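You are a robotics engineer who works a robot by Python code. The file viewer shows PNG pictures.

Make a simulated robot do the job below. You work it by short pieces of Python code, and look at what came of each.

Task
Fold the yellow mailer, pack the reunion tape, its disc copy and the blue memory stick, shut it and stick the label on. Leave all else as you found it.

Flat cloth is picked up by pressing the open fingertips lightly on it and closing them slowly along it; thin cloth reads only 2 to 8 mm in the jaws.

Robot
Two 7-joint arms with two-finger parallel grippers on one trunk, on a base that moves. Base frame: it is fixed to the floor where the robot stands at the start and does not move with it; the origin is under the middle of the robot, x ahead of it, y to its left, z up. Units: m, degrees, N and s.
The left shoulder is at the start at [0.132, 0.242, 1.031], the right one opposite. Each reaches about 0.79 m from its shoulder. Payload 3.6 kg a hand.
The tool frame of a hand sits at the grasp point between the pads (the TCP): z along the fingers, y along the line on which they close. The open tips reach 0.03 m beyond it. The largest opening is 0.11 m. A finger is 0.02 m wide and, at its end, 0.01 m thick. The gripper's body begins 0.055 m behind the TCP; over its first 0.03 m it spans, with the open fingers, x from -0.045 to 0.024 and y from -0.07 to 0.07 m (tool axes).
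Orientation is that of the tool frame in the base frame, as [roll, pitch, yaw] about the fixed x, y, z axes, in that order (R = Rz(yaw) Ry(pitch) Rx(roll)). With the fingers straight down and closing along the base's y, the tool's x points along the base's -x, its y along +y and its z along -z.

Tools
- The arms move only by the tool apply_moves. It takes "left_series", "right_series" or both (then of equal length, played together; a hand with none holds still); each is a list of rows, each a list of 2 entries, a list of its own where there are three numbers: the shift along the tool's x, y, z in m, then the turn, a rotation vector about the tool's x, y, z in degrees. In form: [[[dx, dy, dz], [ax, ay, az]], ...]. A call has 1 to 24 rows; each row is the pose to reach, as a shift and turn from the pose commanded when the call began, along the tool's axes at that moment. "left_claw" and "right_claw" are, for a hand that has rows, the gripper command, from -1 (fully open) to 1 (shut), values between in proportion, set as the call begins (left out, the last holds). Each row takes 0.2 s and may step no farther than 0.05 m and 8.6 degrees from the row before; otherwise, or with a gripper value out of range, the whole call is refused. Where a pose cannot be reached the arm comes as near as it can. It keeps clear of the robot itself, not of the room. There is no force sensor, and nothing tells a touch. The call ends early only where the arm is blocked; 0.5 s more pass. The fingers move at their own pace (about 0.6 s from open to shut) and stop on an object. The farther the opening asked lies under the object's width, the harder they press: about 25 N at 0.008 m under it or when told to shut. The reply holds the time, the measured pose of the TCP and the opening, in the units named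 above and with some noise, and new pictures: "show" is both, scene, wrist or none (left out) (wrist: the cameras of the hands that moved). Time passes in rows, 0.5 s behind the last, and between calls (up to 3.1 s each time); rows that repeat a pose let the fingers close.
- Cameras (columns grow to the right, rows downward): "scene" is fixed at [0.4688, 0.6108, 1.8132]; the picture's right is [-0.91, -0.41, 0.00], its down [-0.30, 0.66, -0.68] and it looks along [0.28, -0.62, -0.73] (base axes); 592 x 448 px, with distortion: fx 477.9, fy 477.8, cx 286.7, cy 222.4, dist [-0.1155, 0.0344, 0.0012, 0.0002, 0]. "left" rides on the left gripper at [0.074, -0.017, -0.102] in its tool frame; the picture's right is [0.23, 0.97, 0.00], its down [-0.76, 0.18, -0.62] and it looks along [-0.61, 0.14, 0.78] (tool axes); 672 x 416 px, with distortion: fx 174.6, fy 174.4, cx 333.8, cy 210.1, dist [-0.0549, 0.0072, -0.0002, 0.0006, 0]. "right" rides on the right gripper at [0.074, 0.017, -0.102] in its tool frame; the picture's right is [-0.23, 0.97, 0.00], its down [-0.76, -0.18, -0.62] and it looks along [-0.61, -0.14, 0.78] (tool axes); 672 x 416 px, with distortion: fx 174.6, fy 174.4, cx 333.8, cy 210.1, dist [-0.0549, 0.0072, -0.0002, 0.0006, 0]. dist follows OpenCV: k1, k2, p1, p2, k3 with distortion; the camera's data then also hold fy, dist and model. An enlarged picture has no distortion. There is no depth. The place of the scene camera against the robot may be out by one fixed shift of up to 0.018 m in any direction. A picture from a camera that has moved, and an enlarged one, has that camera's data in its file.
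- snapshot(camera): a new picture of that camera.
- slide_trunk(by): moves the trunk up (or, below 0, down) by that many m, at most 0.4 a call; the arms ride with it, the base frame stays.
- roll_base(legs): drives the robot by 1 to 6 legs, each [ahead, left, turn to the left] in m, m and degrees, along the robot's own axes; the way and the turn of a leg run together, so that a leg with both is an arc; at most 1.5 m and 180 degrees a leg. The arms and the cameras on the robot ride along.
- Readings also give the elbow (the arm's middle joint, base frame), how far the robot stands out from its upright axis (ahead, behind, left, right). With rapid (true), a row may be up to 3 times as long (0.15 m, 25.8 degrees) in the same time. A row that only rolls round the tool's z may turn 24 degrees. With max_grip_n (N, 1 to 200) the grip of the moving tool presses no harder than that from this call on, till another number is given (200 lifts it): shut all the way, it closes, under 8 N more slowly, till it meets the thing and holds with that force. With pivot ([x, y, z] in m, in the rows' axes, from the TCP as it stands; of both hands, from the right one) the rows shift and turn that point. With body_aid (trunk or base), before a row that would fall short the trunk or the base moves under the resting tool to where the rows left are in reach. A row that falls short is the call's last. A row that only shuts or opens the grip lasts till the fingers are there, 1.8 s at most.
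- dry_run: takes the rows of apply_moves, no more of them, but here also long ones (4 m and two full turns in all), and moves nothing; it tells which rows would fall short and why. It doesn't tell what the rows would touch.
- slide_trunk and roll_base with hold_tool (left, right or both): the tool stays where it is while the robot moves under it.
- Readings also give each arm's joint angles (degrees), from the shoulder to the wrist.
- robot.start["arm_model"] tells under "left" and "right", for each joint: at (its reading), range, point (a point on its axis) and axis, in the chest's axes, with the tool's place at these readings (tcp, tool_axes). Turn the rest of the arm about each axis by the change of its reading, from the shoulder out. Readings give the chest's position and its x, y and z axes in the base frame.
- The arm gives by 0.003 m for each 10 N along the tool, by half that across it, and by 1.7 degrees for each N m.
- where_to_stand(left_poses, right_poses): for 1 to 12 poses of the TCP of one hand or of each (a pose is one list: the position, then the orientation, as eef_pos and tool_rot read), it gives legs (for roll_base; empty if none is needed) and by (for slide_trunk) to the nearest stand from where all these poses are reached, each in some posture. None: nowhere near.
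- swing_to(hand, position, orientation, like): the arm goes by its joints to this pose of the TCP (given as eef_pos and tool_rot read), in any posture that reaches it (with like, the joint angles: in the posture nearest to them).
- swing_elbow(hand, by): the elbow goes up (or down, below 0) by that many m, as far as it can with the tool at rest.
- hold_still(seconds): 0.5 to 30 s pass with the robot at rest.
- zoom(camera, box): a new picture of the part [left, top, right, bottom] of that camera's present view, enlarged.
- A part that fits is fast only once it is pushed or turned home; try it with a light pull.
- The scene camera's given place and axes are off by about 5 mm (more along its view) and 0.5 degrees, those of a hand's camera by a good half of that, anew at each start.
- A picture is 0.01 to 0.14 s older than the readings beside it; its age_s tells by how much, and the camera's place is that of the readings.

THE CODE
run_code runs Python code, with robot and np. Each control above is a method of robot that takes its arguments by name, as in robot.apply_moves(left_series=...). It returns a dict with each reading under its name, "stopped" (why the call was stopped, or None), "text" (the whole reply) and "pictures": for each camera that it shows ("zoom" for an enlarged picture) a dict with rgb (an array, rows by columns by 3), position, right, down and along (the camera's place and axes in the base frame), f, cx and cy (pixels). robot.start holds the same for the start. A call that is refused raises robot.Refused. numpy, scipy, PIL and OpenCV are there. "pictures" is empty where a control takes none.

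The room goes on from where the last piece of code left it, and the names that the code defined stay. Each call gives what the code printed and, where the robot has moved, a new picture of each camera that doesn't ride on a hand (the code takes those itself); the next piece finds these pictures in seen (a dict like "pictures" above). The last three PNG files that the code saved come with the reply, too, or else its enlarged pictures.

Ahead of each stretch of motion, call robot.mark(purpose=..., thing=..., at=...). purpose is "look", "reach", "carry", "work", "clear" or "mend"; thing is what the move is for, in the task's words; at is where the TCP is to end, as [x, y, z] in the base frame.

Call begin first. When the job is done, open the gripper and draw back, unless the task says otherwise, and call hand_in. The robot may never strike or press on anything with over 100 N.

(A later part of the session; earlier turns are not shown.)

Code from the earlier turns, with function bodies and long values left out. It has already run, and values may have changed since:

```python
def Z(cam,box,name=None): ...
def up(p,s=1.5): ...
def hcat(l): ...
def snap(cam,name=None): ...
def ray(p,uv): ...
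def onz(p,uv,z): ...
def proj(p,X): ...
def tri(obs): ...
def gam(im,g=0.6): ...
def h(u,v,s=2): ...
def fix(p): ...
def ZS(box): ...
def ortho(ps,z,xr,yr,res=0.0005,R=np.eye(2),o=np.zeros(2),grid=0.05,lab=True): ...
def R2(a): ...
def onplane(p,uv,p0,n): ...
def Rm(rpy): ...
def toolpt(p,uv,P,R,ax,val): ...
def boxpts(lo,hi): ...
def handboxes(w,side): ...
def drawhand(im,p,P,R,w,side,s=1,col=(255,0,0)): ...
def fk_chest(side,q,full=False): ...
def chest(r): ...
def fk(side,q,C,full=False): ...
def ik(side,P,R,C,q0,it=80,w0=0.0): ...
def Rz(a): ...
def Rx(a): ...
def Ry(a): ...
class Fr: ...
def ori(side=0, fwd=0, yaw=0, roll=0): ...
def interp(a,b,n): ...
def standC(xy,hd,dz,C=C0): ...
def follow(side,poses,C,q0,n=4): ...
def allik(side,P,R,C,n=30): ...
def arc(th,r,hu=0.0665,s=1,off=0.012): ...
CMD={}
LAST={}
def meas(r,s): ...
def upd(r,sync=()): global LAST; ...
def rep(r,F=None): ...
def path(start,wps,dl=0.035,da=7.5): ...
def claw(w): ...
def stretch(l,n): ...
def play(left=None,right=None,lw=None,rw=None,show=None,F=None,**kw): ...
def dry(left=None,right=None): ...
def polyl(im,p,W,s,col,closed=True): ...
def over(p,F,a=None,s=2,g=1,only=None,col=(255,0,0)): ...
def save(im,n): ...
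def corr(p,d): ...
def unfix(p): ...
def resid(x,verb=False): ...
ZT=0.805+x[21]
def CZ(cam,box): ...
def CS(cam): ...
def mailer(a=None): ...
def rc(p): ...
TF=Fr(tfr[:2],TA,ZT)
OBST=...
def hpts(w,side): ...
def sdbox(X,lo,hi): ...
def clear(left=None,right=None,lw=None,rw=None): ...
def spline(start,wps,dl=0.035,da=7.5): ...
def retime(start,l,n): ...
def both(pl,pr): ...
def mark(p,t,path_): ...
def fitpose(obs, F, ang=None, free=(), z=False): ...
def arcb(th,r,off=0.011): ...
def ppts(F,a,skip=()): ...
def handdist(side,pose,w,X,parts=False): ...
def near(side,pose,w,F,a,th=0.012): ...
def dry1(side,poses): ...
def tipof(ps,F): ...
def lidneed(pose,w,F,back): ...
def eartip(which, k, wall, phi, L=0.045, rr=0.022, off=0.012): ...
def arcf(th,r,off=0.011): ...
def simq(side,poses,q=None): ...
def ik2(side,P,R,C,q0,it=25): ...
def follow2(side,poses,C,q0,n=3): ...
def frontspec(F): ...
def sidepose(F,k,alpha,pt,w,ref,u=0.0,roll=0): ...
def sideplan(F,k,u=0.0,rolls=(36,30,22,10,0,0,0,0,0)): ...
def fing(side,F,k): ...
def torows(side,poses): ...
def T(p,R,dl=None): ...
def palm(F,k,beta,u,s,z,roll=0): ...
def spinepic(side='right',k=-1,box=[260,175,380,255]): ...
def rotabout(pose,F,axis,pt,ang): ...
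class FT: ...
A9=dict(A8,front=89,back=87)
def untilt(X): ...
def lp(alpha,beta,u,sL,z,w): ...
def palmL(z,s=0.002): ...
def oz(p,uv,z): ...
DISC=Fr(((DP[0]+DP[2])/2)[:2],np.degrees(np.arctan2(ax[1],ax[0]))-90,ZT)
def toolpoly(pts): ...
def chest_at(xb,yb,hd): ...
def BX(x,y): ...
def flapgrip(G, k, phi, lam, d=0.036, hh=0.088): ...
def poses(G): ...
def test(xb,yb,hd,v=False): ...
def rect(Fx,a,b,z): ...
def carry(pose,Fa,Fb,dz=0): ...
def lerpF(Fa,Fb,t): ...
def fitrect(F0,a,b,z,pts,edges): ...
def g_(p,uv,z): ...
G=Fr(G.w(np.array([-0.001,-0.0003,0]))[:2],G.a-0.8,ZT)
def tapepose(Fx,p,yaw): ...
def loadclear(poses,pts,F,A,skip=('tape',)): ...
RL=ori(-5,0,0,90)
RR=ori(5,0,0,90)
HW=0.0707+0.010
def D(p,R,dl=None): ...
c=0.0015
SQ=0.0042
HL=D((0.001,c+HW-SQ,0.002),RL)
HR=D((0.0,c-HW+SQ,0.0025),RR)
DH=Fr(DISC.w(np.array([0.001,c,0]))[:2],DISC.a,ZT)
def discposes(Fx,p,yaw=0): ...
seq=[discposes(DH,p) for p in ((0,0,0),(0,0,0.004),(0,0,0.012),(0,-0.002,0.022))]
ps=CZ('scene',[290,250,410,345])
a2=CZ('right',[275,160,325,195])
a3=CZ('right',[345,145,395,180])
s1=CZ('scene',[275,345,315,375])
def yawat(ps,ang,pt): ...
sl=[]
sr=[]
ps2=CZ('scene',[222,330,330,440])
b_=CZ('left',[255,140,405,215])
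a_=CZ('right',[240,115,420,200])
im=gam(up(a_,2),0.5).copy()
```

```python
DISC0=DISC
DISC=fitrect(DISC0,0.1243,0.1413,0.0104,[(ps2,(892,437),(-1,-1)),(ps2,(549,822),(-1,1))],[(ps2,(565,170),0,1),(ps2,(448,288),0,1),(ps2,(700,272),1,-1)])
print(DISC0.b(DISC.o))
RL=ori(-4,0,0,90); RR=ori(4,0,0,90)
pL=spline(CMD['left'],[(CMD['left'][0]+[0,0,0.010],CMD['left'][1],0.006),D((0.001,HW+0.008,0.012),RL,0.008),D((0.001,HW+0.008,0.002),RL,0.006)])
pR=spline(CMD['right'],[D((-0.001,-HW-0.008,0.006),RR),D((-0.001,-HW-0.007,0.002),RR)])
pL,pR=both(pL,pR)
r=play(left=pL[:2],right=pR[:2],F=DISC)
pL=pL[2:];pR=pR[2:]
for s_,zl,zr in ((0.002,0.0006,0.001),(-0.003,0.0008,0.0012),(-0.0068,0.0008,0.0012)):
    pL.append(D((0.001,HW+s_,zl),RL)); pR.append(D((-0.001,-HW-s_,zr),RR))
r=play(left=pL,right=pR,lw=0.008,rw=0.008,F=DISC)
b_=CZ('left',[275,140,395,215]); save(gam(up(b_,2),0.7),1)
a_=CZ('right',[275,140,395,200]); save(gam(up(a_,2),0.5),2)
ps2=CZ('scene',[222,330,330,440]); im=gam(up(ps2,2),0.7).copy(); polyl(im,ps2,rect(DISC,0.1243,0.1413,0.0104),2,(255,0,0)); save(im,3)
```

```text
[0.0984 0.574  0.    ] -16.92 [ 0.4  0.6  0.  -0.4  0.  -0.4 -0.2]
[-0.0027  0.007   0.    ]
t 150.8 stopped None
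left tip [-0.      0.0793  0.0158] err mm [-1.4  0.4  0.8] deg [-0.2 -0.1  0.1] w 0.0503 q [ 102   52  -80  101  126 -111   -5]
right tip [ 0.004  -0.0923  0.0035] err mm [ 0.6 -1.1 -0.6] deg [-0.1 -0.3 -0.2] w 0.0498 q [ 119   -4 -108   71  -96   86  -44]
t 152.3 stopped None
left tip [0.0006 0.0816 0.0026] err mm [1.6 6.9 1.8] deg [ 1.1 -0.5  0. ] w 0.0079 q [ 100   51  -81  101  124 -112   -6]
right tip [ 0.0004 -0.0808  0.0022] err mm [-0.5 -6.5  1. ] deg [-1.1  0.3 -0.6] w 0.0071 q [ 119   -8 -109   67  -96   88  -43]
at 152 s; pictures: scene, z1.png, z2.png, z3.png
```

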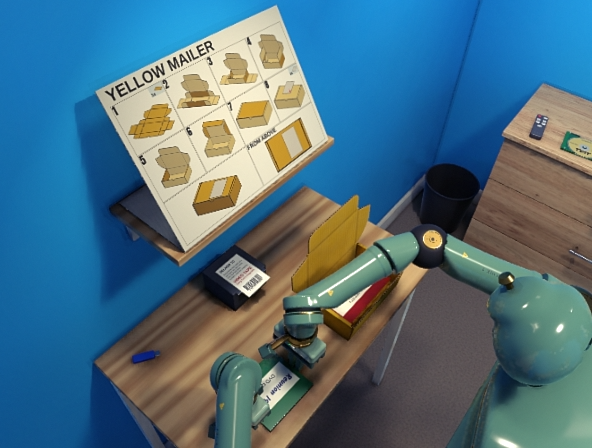

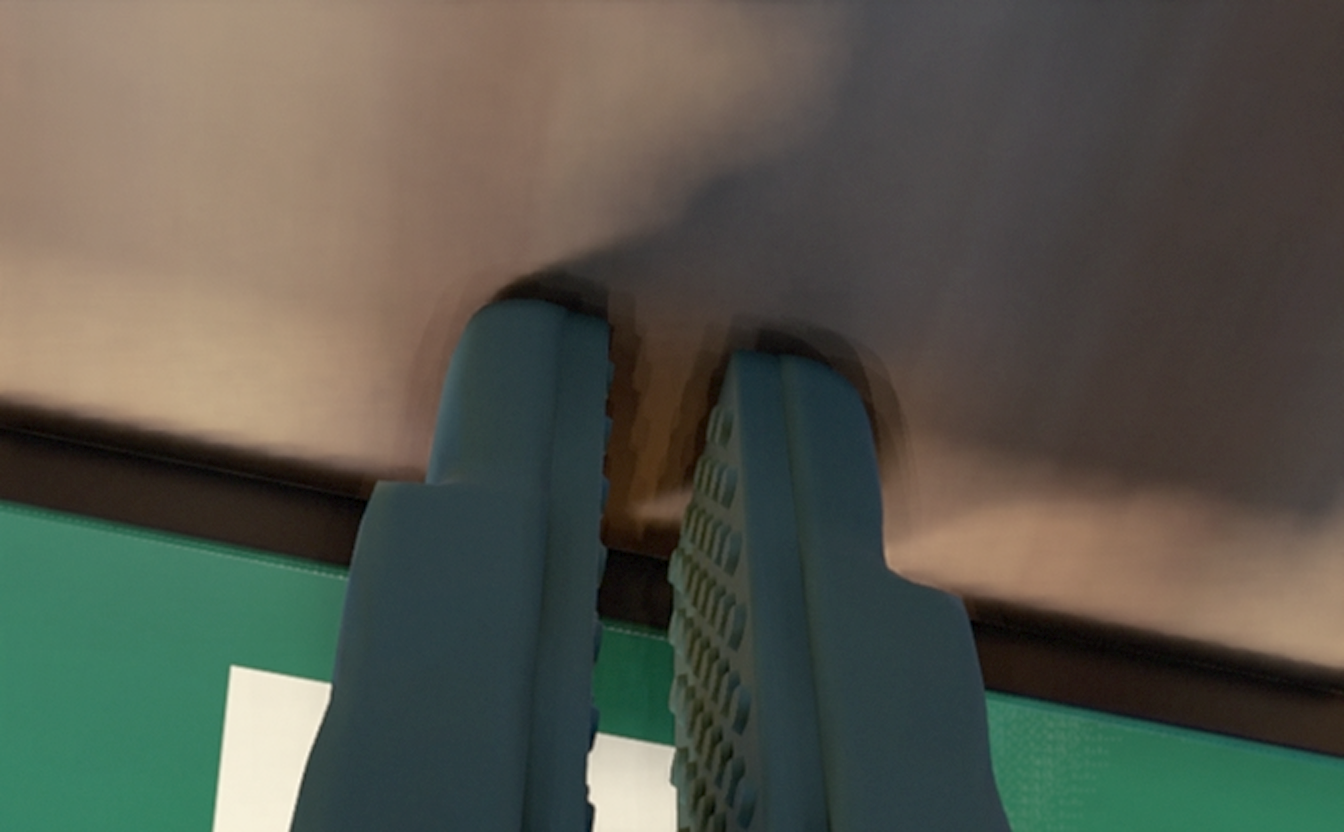

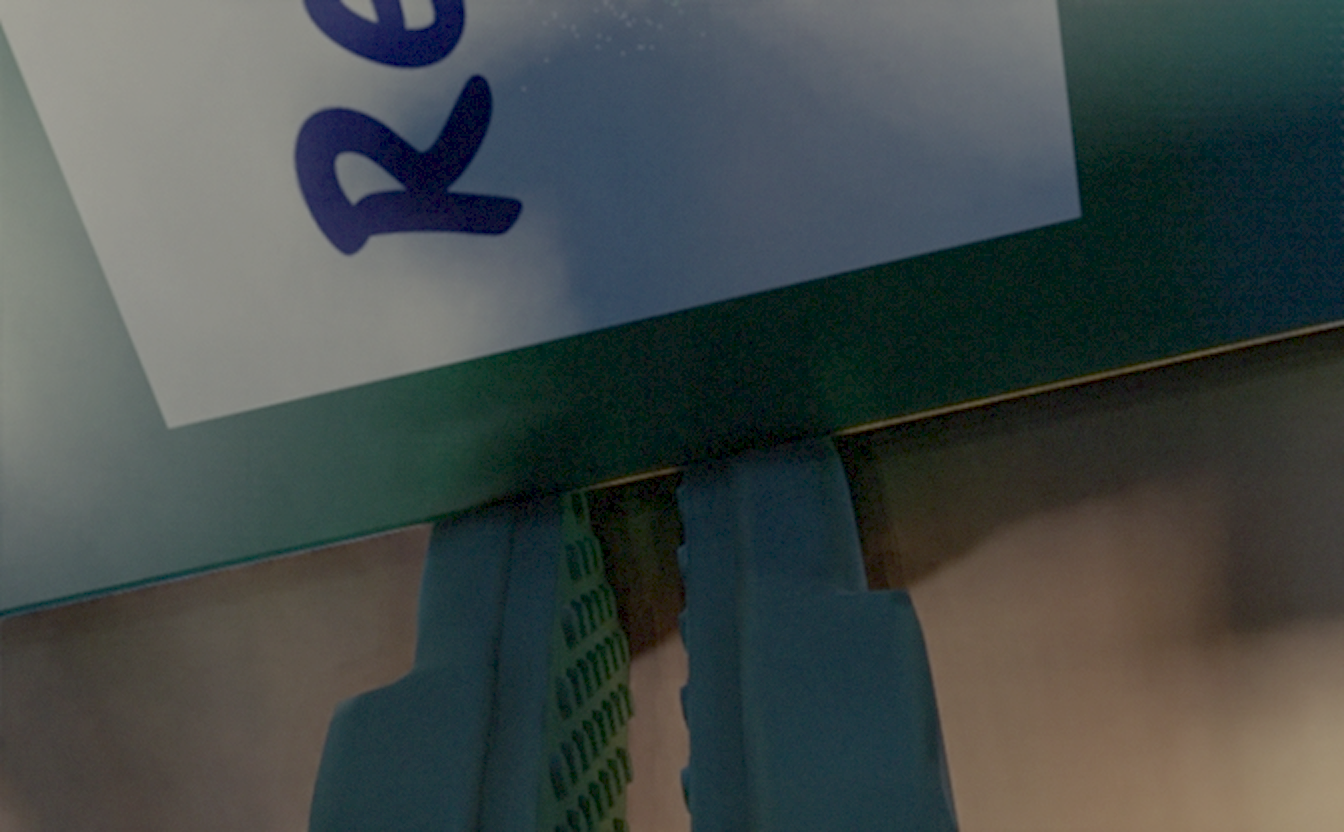

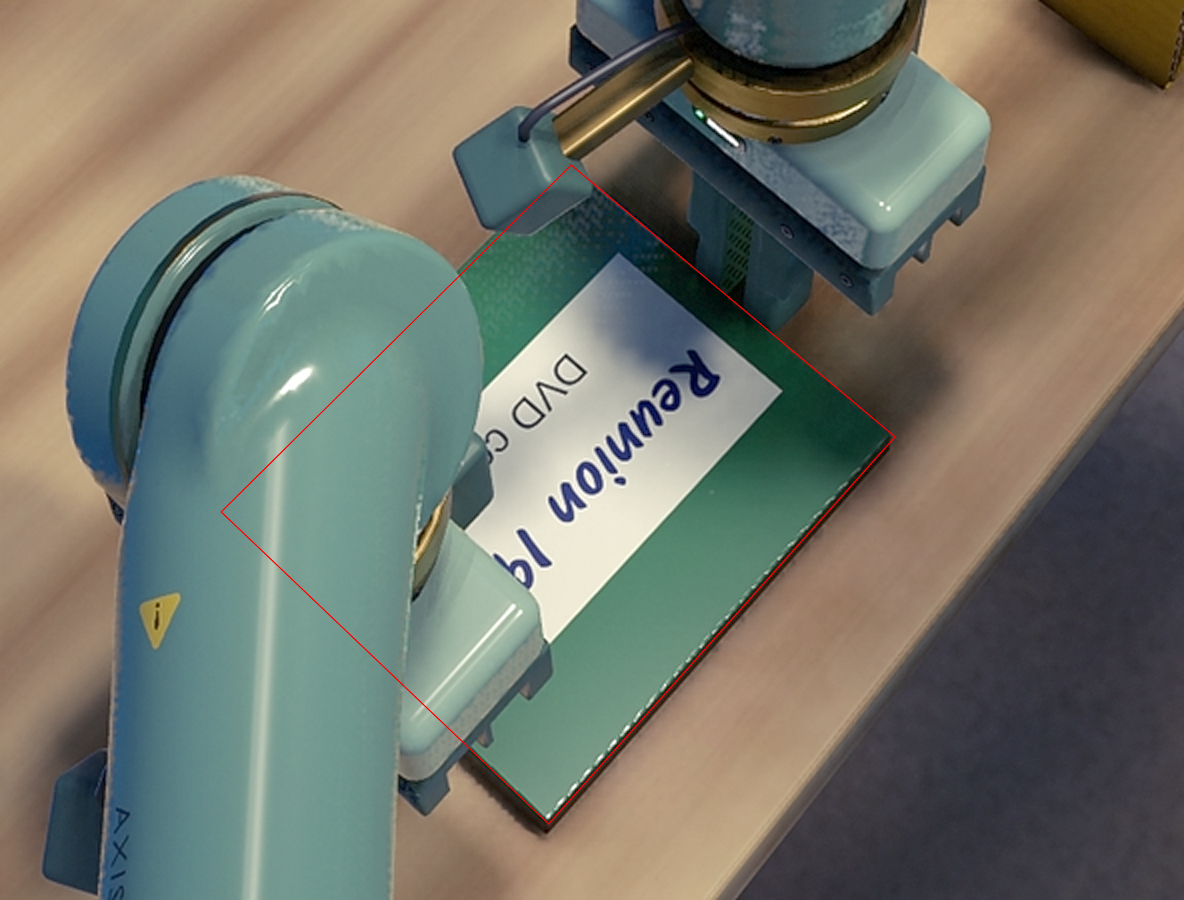

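```python
HL=CMD['left']; HR=CMD['right']; DH=DISC
seq=[discposes(DH,p) for p in ((0,0,0.003),(0,0,0.009),(0,-0.001,0.016),(0,-0.003,0.024))]
mark('carry','disc copy',[discposes(G,(0.002,0,0.030))[0]])
r=play(left=[s[0] for s in seq],right=[s[1] for s in seq],F=DISC)
b_=CZ('left',[275,140,395,215]); save(gam(up(b_,2),0.7),1)
a_=CZ('right',[275,140,395,200]); save(gam(up(a_,2),0.5),2)
ps2=CZ('scene',[222,330,330,440]); im=gam(up(ps2,2),0.7).copy(); polyl(im,ps2,rect(DISC,0.1243,0.1413,0.0104+0.022)-0.003*DISC.R[:,1],2,(255,0,0)); save(im,3)
```

```text
t 153.6 stopped None
left tip [0.0001 0.0793 0.0252] err mm [1.2 7.7 0.4] deg [ 1.3 -0.6  0. ] w 0.0079 q [ 104   51  -81  101  128 -115   -4]
right tip [ 0.0018 -0.0819  0.0232] err mm [ 1.4 -4.9 -2. ] deg [-1.2  0.4 -0.5] w 0.0071 q [ 122   -7 -108   67  -95   90  -44]
at 154 s; pictures: scene, z1.png, z2.png, z3.png
```

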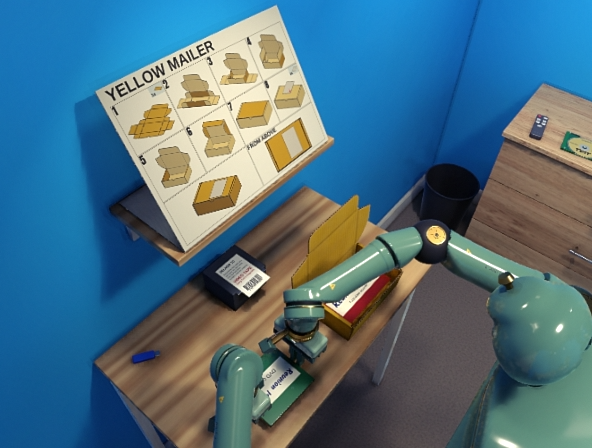

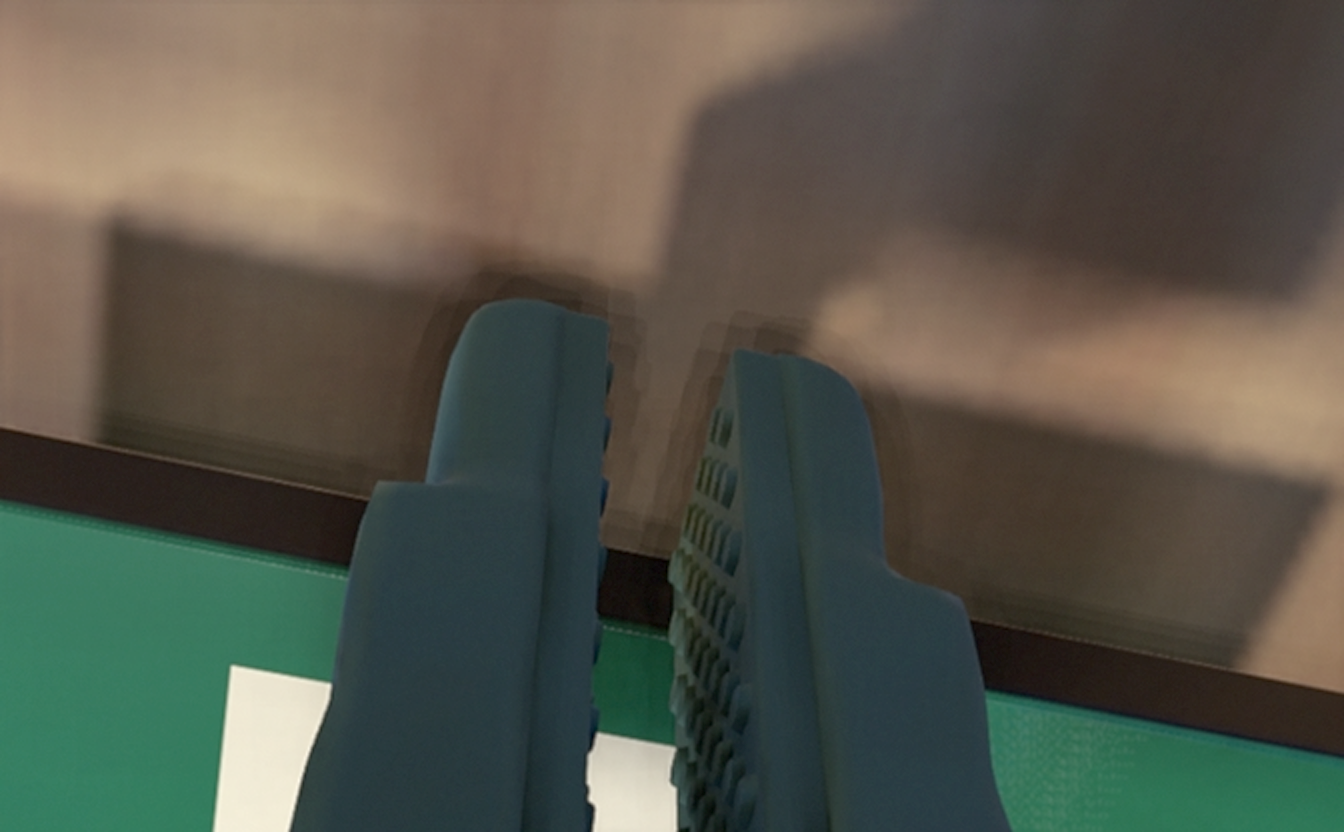

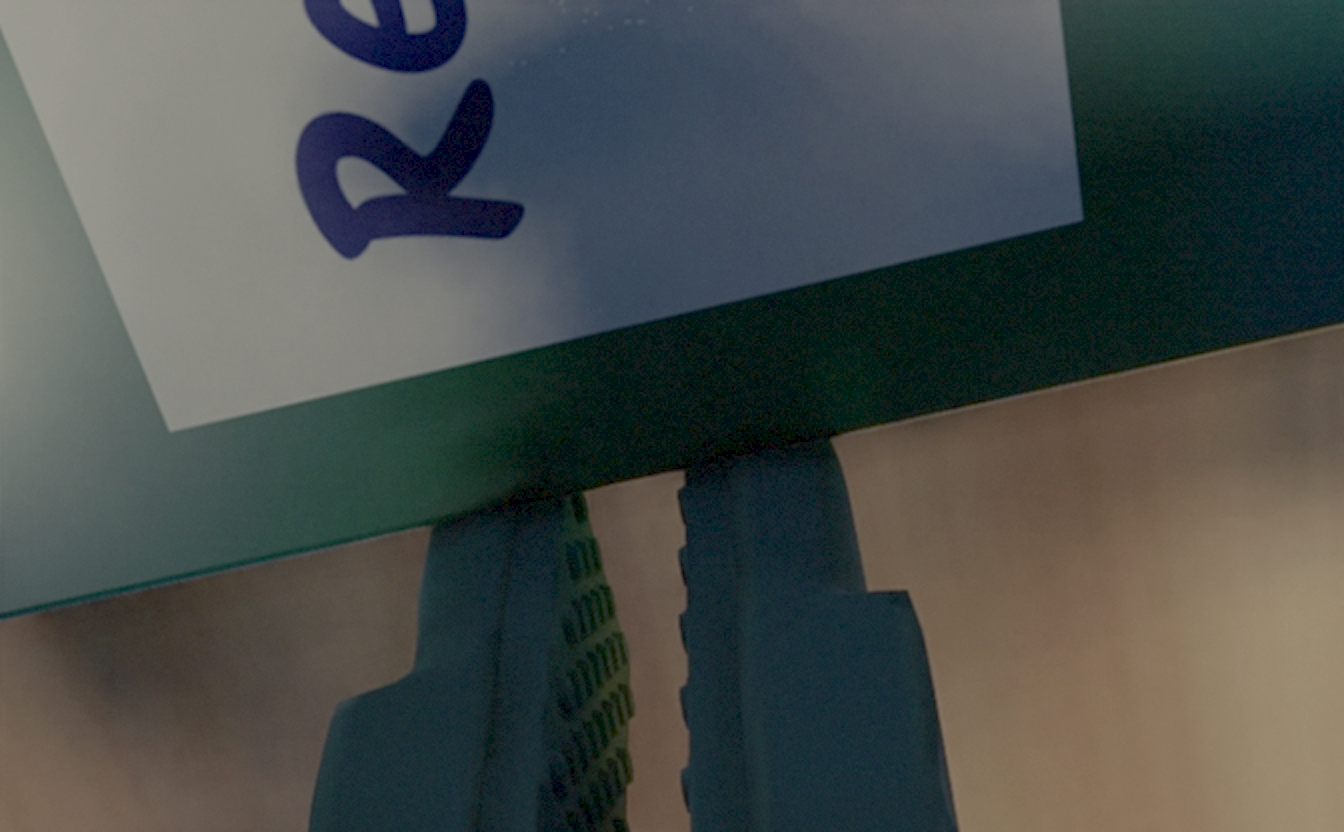

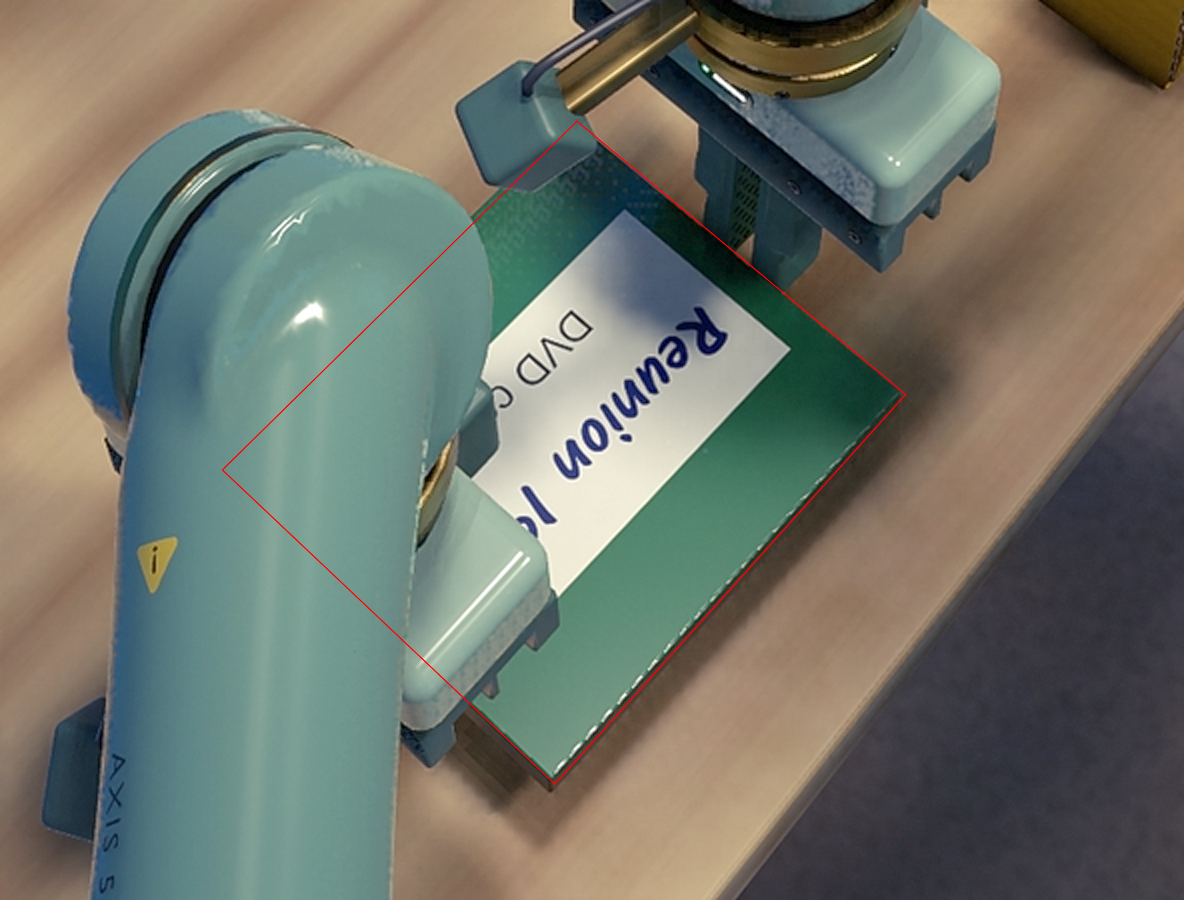

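```python
G=Fr(G.w(np.array([-0.0003,0.0015,0]))[:2],G.a,ZT); F=G
from scipy.interpolate import PchipInterpolator
g0=G.b(DH.w(np.array([0,-0.003,0.024]))); y0=DH.a-G.a
K=np.array([[g0[0],g0[1],0.024,y0],[-0.014,g0[1]-0.035,0.058,y0*0.8],[-0.012,0.21,0.082,y0*0.4],[-0.009,0.06,0.082,0],[-0.004,0.008,0.079,0],[-0.002,0.0,0.070,0]])
s=np.r_[0,np.cumsum(np.linalg.norm(np.diff(K[:,:3],axis=0),axis=1))]; f=PchipInterpolator(s,K); n=20
tt=np.arange(1,n+1)/n; ss=s[-1]*(0.5-0.5*np.cos(np.pi*tt))
seq=[discposes(G,k[:3],k[3]) for k in f(ss)]; pL=[x[0] for x in seq]; pR=[x[1] for x in seq]
OB2=OBST.pop('disc'); clear(left=pL,right=pR); dry(left=pL,right=pR)
print([(i,near('right',x,0.008,G,A9,0.01)) for i,x in enumerate(pR) if near('right',x,0.008,G,A9,0.01)],[(i,near('left',x,0.008,G,A9,0.01)) for i,x in enumerate(pL) if near('left',x,0.008,G,A9,0.01)])
print(np.round(f(ss)[:,:3],3).tolist())
```

```text
n 20 {'hands': (0.0126, 0), 'Ltable': (0.0259, 0), 'Rtable': (0.0263, 0)}
every row is in reach
[] []
[[-0.015, 0.318, 0.026], [-0.015, 0.314, 0.031], [-0.015, 0.307, 0.039], [-0.014, 0.297, 0.049], [-0.014, 0.284, 0.059], [-0.013, 0.266, 0.067], [-0.013, 0.244, 0.076], [-0.012, 0.219, 0.082], [-0.012, 0.193, 0.082], [-0.011, 0.167, 0.082], [-0.011, 0.14, 0.082], [-0.01, 0.114, 0.082], [-0.01, 0.089, 0.082], [-0.009, 0.066, 0.082], [-0.008, 0.045, 0.082], [-0.006, 0.027, 0.081], [-0.005, 0.013, 0.08], [-0.003, 0.005, 0.077], [-0.002, 0.001, 0.072], [-0.002, -0.0, 0.07]]
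at 154 s; pictures: scene
```

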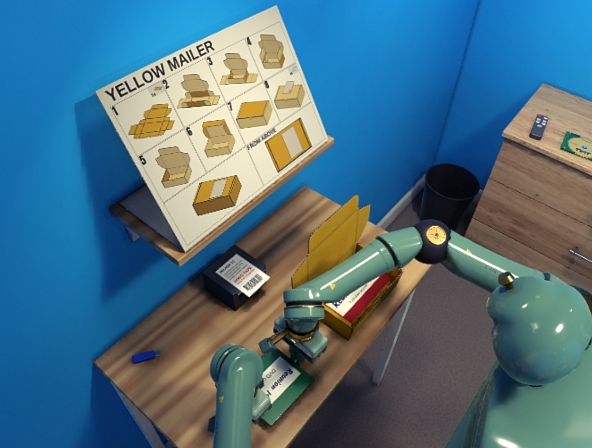

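```python
r=play(left=pL,right=pR,F=G)
pl=CS('left'); pr=CS('right'); ps=CZ('scene',[290,235,420,345])
for i,(p,g) in enumerate(((pl,0.8),(pr,0.6),(ps,0.8))):
    im=over(p,G,A9,g=g,only=['floor','front','back','oR','oL'])
    polyl(im,p,rect(G,0.1243,0.1413,0.0104+0.069)-0.002*G.R[:,0],2,(0,255,0)); save(im,i+1)
```

```text
t 157.9 stopped None
left tip [-0.0005  0.082   0.0712] err mm [2.3 7.  0.4] deg [ 1.3 -0.6  0. ] w 0.0079 q [ 114   -2  -87   68  132 -112   16]
right tip [-0.0008 -0.0794  0.0723] err mm [ 0.8 -5.2  1.1] deg [-1.2  0.4 -0.3] w 0.0071 q [ 134   43 -115   98  -99   94  -68]
at 158 s; pictures: scene, z1.png, z2.png, z3.png
```

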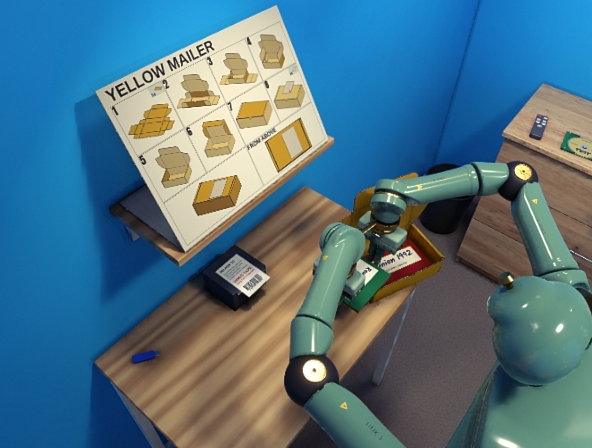

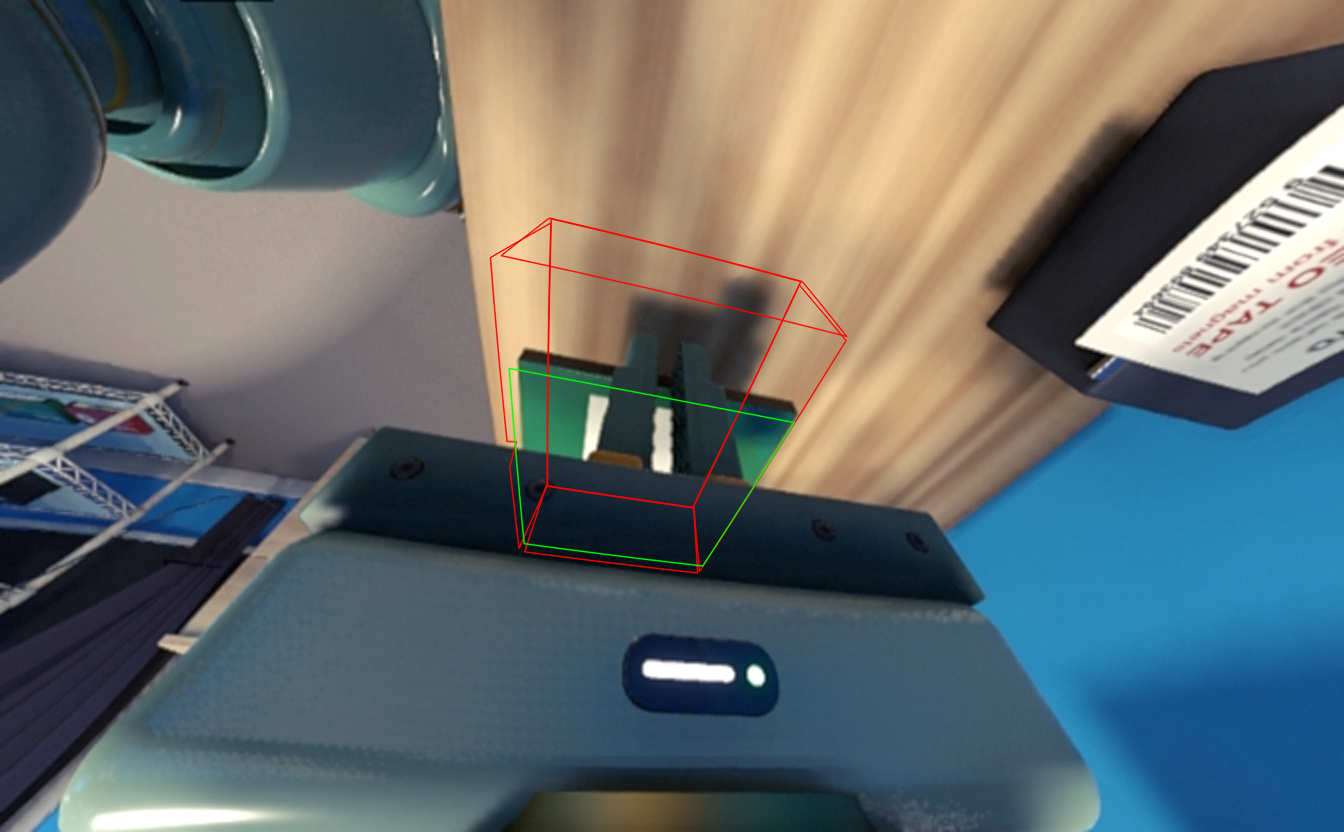

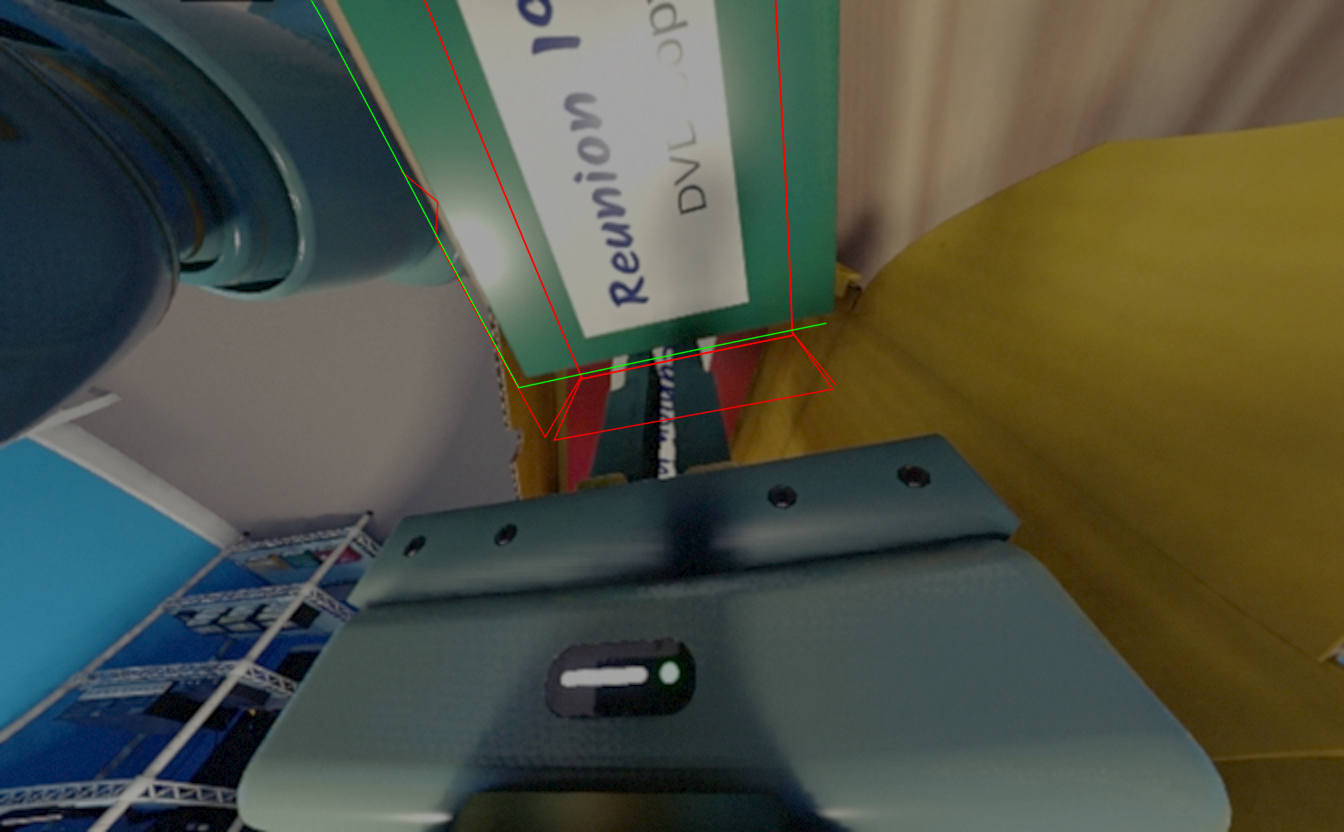

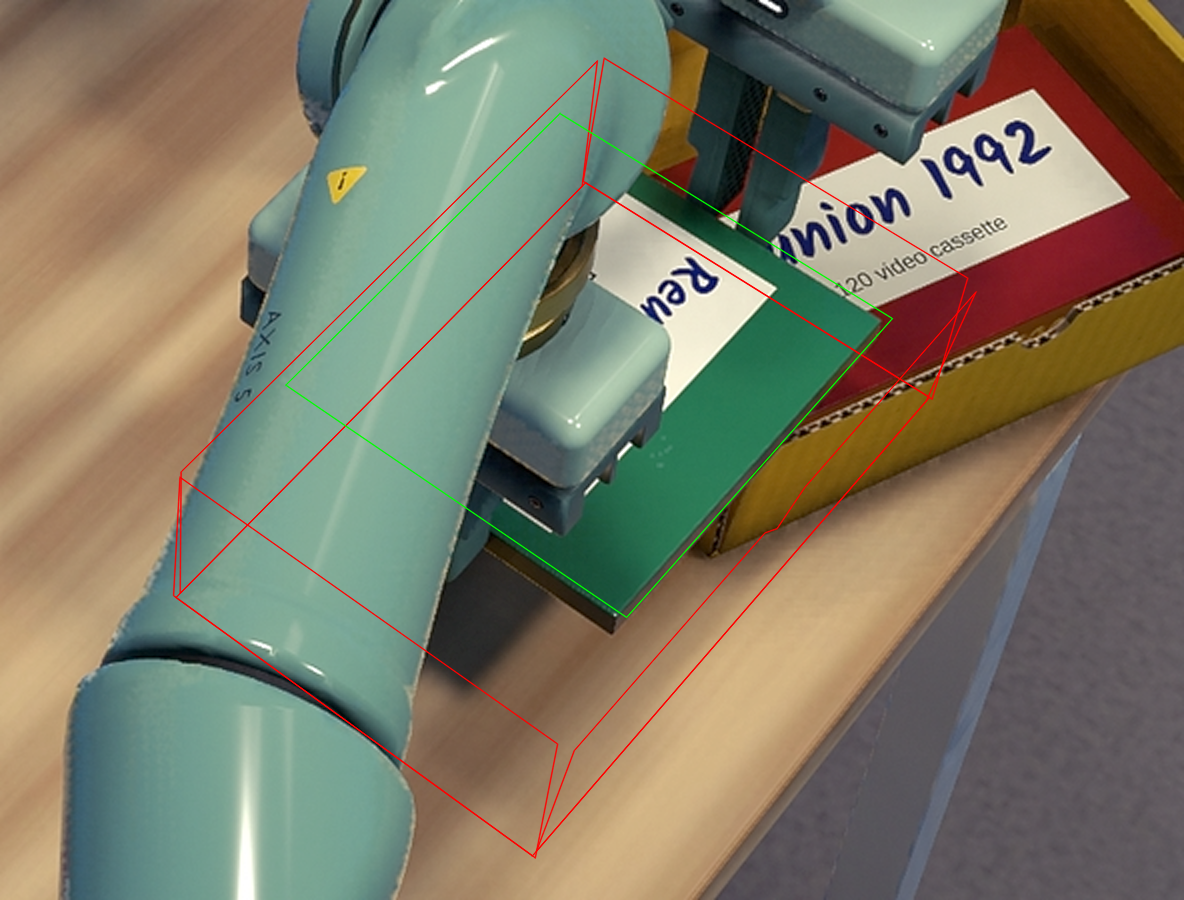

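```python
ps=CZ('scene',[310,150,480,330]); save(gam(up(ps,2),0.8),1)
ps3=CZ('scene',[370,215,460,305]); save(gam(up(ps3,2),0.8),2)
print(r['text'])
```

```text
t: 157.9
left_eef_pos: [0.6264, -0.0095, 0.9]
left_tool_rot: [179.8, 2.6, 74.2]
left_width: 0.0079
left_joint angles: [114.5, -1.7, -87.4, 67.9, 132.4, -112.4, 16.2]
left_elbow: [0.5745, 0.2812, 1.0663]
right_eef_pos: [0.5815, -0.1674, 0.9011]
right_tool_rot: [180.0, -2.7, 73.9]
right_width: 0.0071
right_joint angles: [134.5, 43.3, -115.4, 98.4, -98.9, 94.5, -68.5]
right_elbow: [0.3276, -0.3111, 1.1264]
left joints allow a turn about the tool's z of: [210.0, -180.0]
right joints allow a turn about the tool's z of: [240.0, -100.0]
trunk travel left (down, up): [-0.149, 0.614]
robot x, y, heading: [0.0952, 0.2002, -15.1]
stands out: [0.624, 0.326, 0.297, 0.512]
chest position: [0.2049, 0.1716, 1.0368]
chest axes: [[0.916, -0.2499, -0.3139], [0.2633, 0.9647, 0.0001], [0.3028, -0.0827, 0.9495]]
at 158 s; pictures: z1.png, z2.png
```

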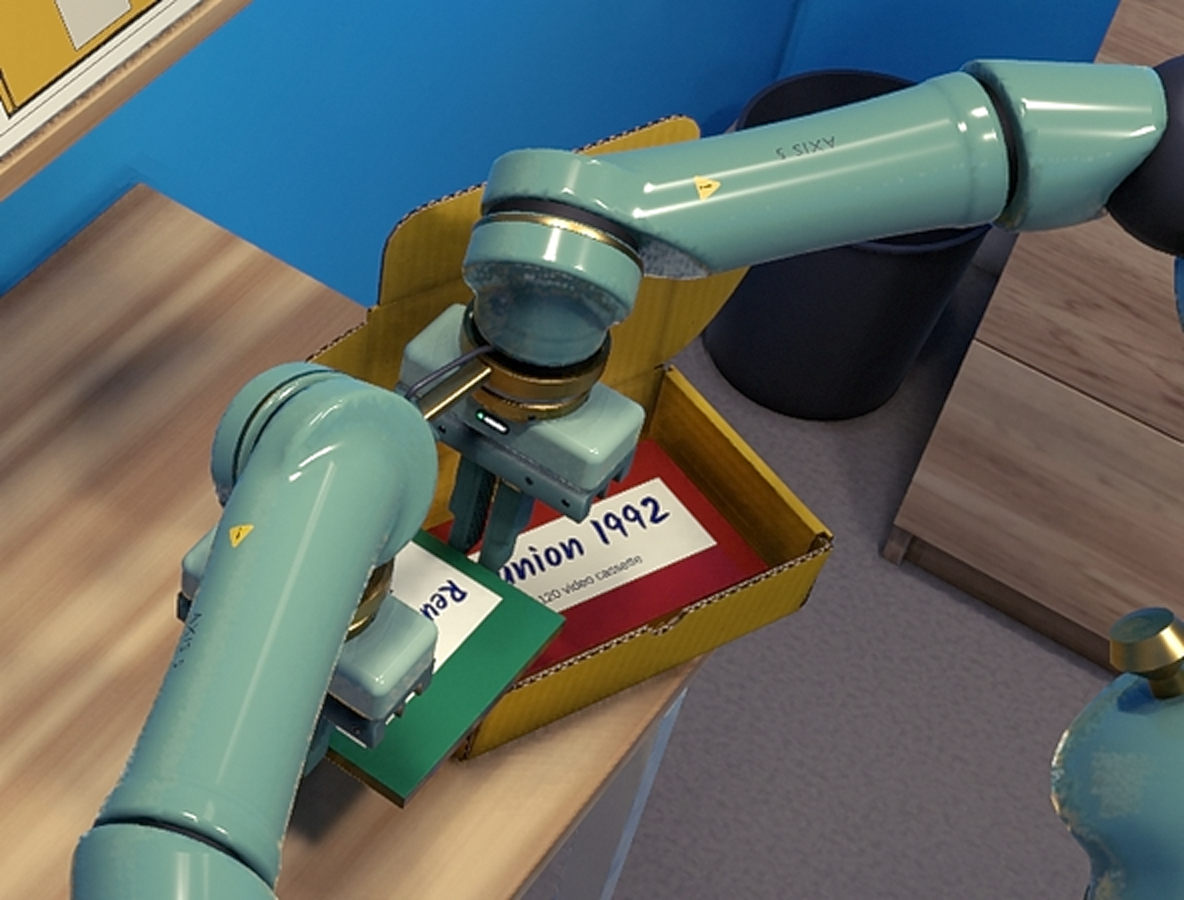

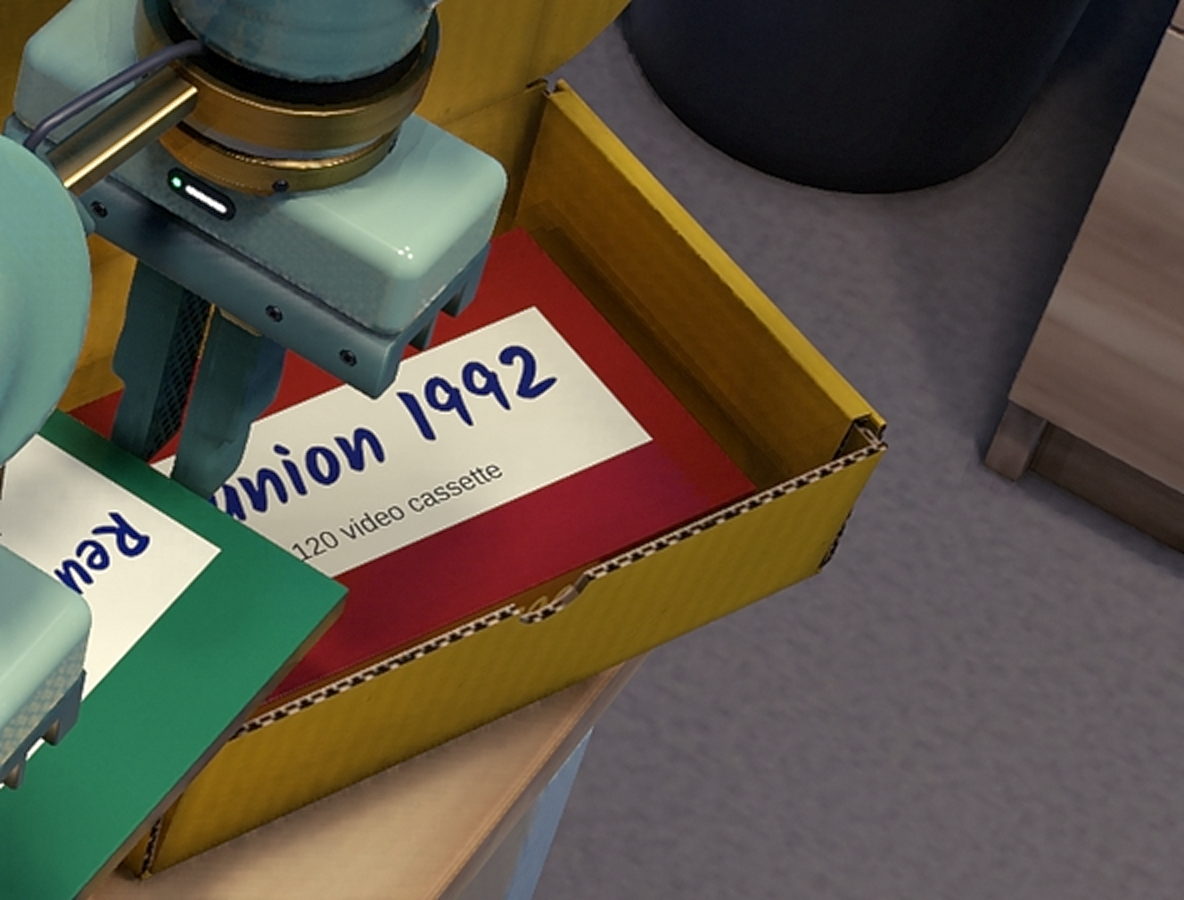

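```python
obs=[(ps3,h(884,443),('front',1)),(ps3,h(147,876),('floor',1)),(ps3,h(820,568),('floor',0)),(ps3,h(563,84),('oR',2)),(ps3,h(884,420),('oR',1)),(ps,h(694,122),('tuck',2)),(ps,h(372,308),('lid',2)),(ps,h(306,362),('dL',5))]
G0=G
G1,A10=fitpose(obs[:5]+obs[6:],Fr(G.w(np.array([0,-0.14,0]))[:2],G.a-22,ZT),A9,free=('front','lid','dL'))
print(TF.b(G1.o),TF.b(G1.w(mailer(A10)['floor'])).round(3))
save(over(ps,G1,A10,g=0.8),1); pr=CS('right'); save(over(pr,G1,A10,g=0.6),2)
print(near('right',meas(LAST,'right'),0.008,G1,A10,0.03),near('left',meas(LAST,'left'),0.008,G1,A10,0.03))
q=LAST['right_joint angles']; p_,R_,pts,axs=fk('right',np.array(q),chest(LAST),True); print(G0.b(pts).round(3)); print((axs@G0.R).round(2))
```

```text
shift [-0.0243 -0.0149  0.    ] yaw -39.45 {'front': np.float64(86.0), 'lid': np.float64(-1.8), 'dL': np.float64(11.5)} res [ 1.8 -1.5 -1.4 -3.9  2.5  0.3  3.4 -2.7  1.6  0.8  0.6 -4.5 -8.5 10.5]
[0.0786 0.1068 0.    ] [[-0.029  0.035  0.002]
 [ 0.062  0.235  0.002]
 [ 0.186  0.179  0.002]
 [ 0.095 -0.021  0.002]]
['body-lid 13', 'body-tuck 14', 'wrist-tuck 18', 'body-dL 25', 'f-oL 25', 'f-iL 19'] []
[[-0.436 -0.031  0.232]
 [-0.435 -0.099  0.232]
 [-0.373 -0.162  0.262]
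 [-0.208 -0.291  0.329]
 [-0.127 -0.238  0.324]
 [-0.003 -0.09   0.293]
 [-0.003 -0.088  0.238]]
[[ 0.01 -1.   -0.  ]
 [ 0.44  0.   -0.9 ]
 [ 0.66 -0.68  0.32]
 [-0.14  0.31  0.94]
 [ 0.63  0.76 -0.16]
 [-0.31  0.83 -0.46]
 [ 0.    0.05 -1.  ]]
at 158 s; pictures: z1.png, z2.png
```

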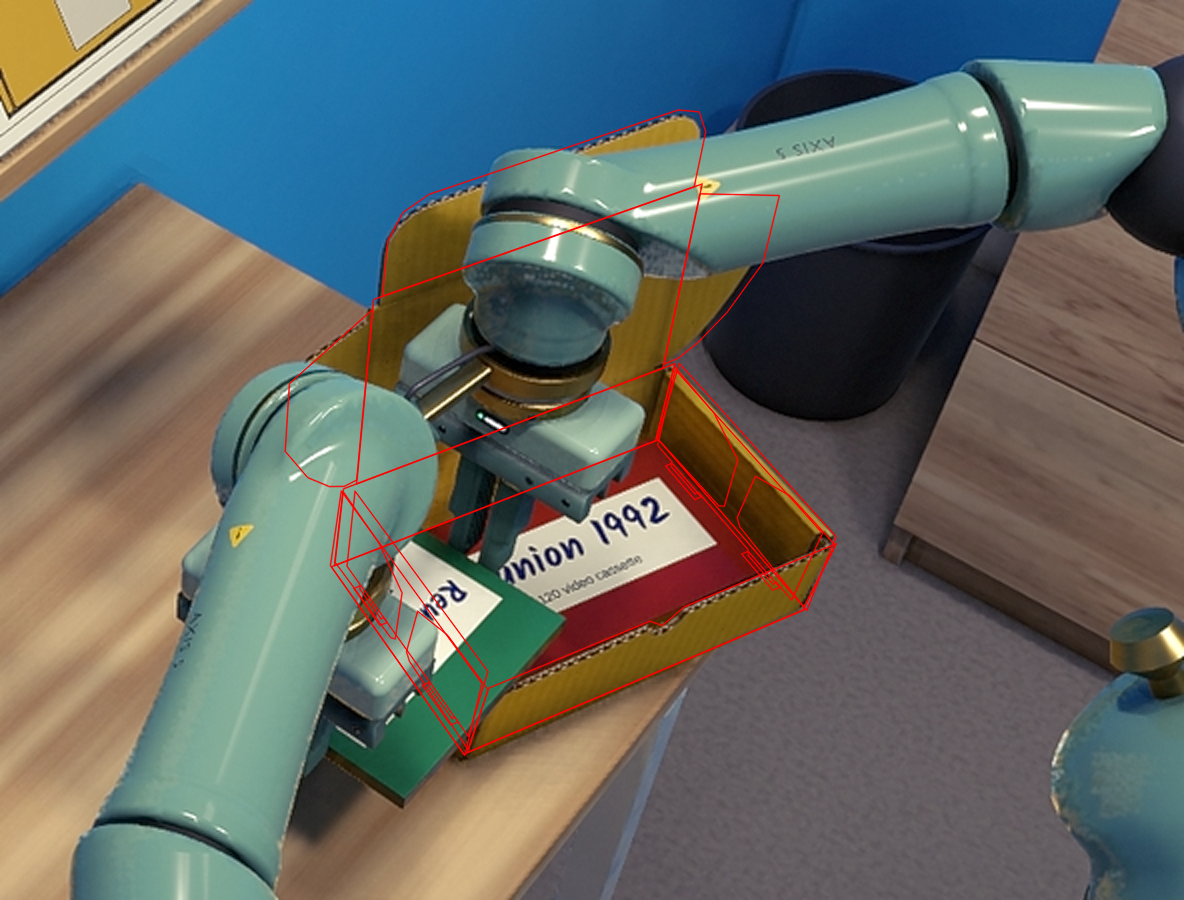

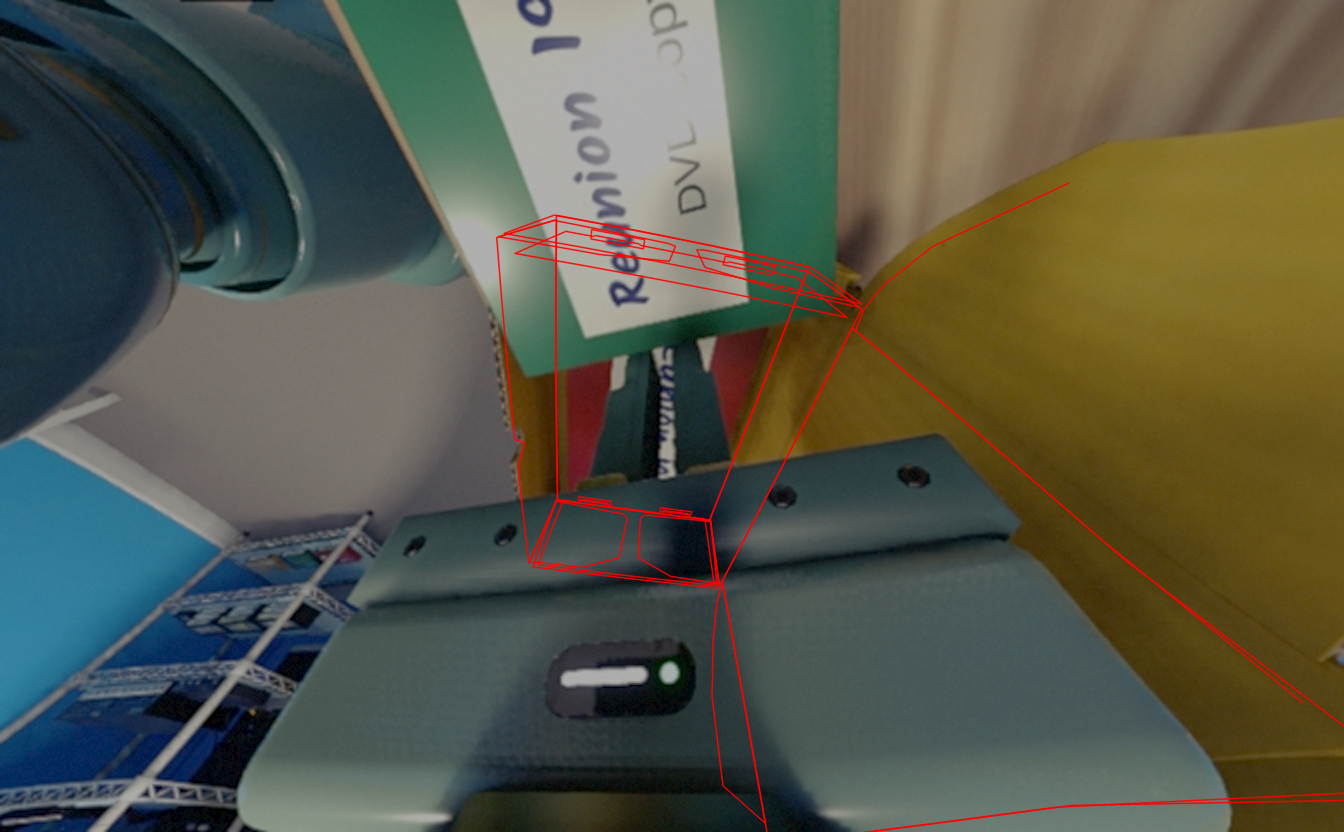

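```python
pw=CZ('scene',[315,160,475,280]); im=gam(up(pw,2),0.8).copy()
def circ(c,ax,r,n=36):
    a=np.cross(ax,[0.3,0.2,1]); a/=np.linalg.norm(a); b=np.cross(ax,a); t=np.linspace(0,2*np.pi,n)[:,None]; return c+r*(a*np.cos(t)+b*np.sin(t))
for s in ('left','right'):
    p_,R_,pts,axs=fk(s,np.array(LAST[s+'_joint angles']),chest(LAST),True)
    P,R=meas(LAST,s); wc=pts[5]+axs[5]*(axs[5]@(P-pts[5])+0); 
    # wrist centre: point of axis 6 nearest to the tool axis
    A_=np.c_[axs[5],-R[:,2]]; t=np.linalg.lstsq(A_,P-pts[5],rcond=None)[0]; wc=pts[5]+t[0]*axs[5]; print(s,t,(axs[5]@G0.R).round(2),axs[5]@(pts[4]-wc),axs[5]@(pts[3]-wc))
    for o,c_ in ((-0.075,(255,0,0)),(-0.045,(255,255,0)),(0,(0,255,0)),(0.045,(0,255,255)),(0.075,(255,0,255))): polyl(im,pw,circ(wc+o*axs[5],axs[5],0.042),2,c_)
    polyl(im,pw,np.array([pts[3],wc]),2,(255,255,255))
save(im,1)
```

```text
left [-0.0004 -0.1915] [-0.83  0.26  0.49] 0.09831263205441623 0.1630729516133865
right [-0.0002 -0.191 ] [-0.31  0.83 -0.46] -0.09766633916419648 -0.11886115833166623
at 158 s; pictures: z1.png
```

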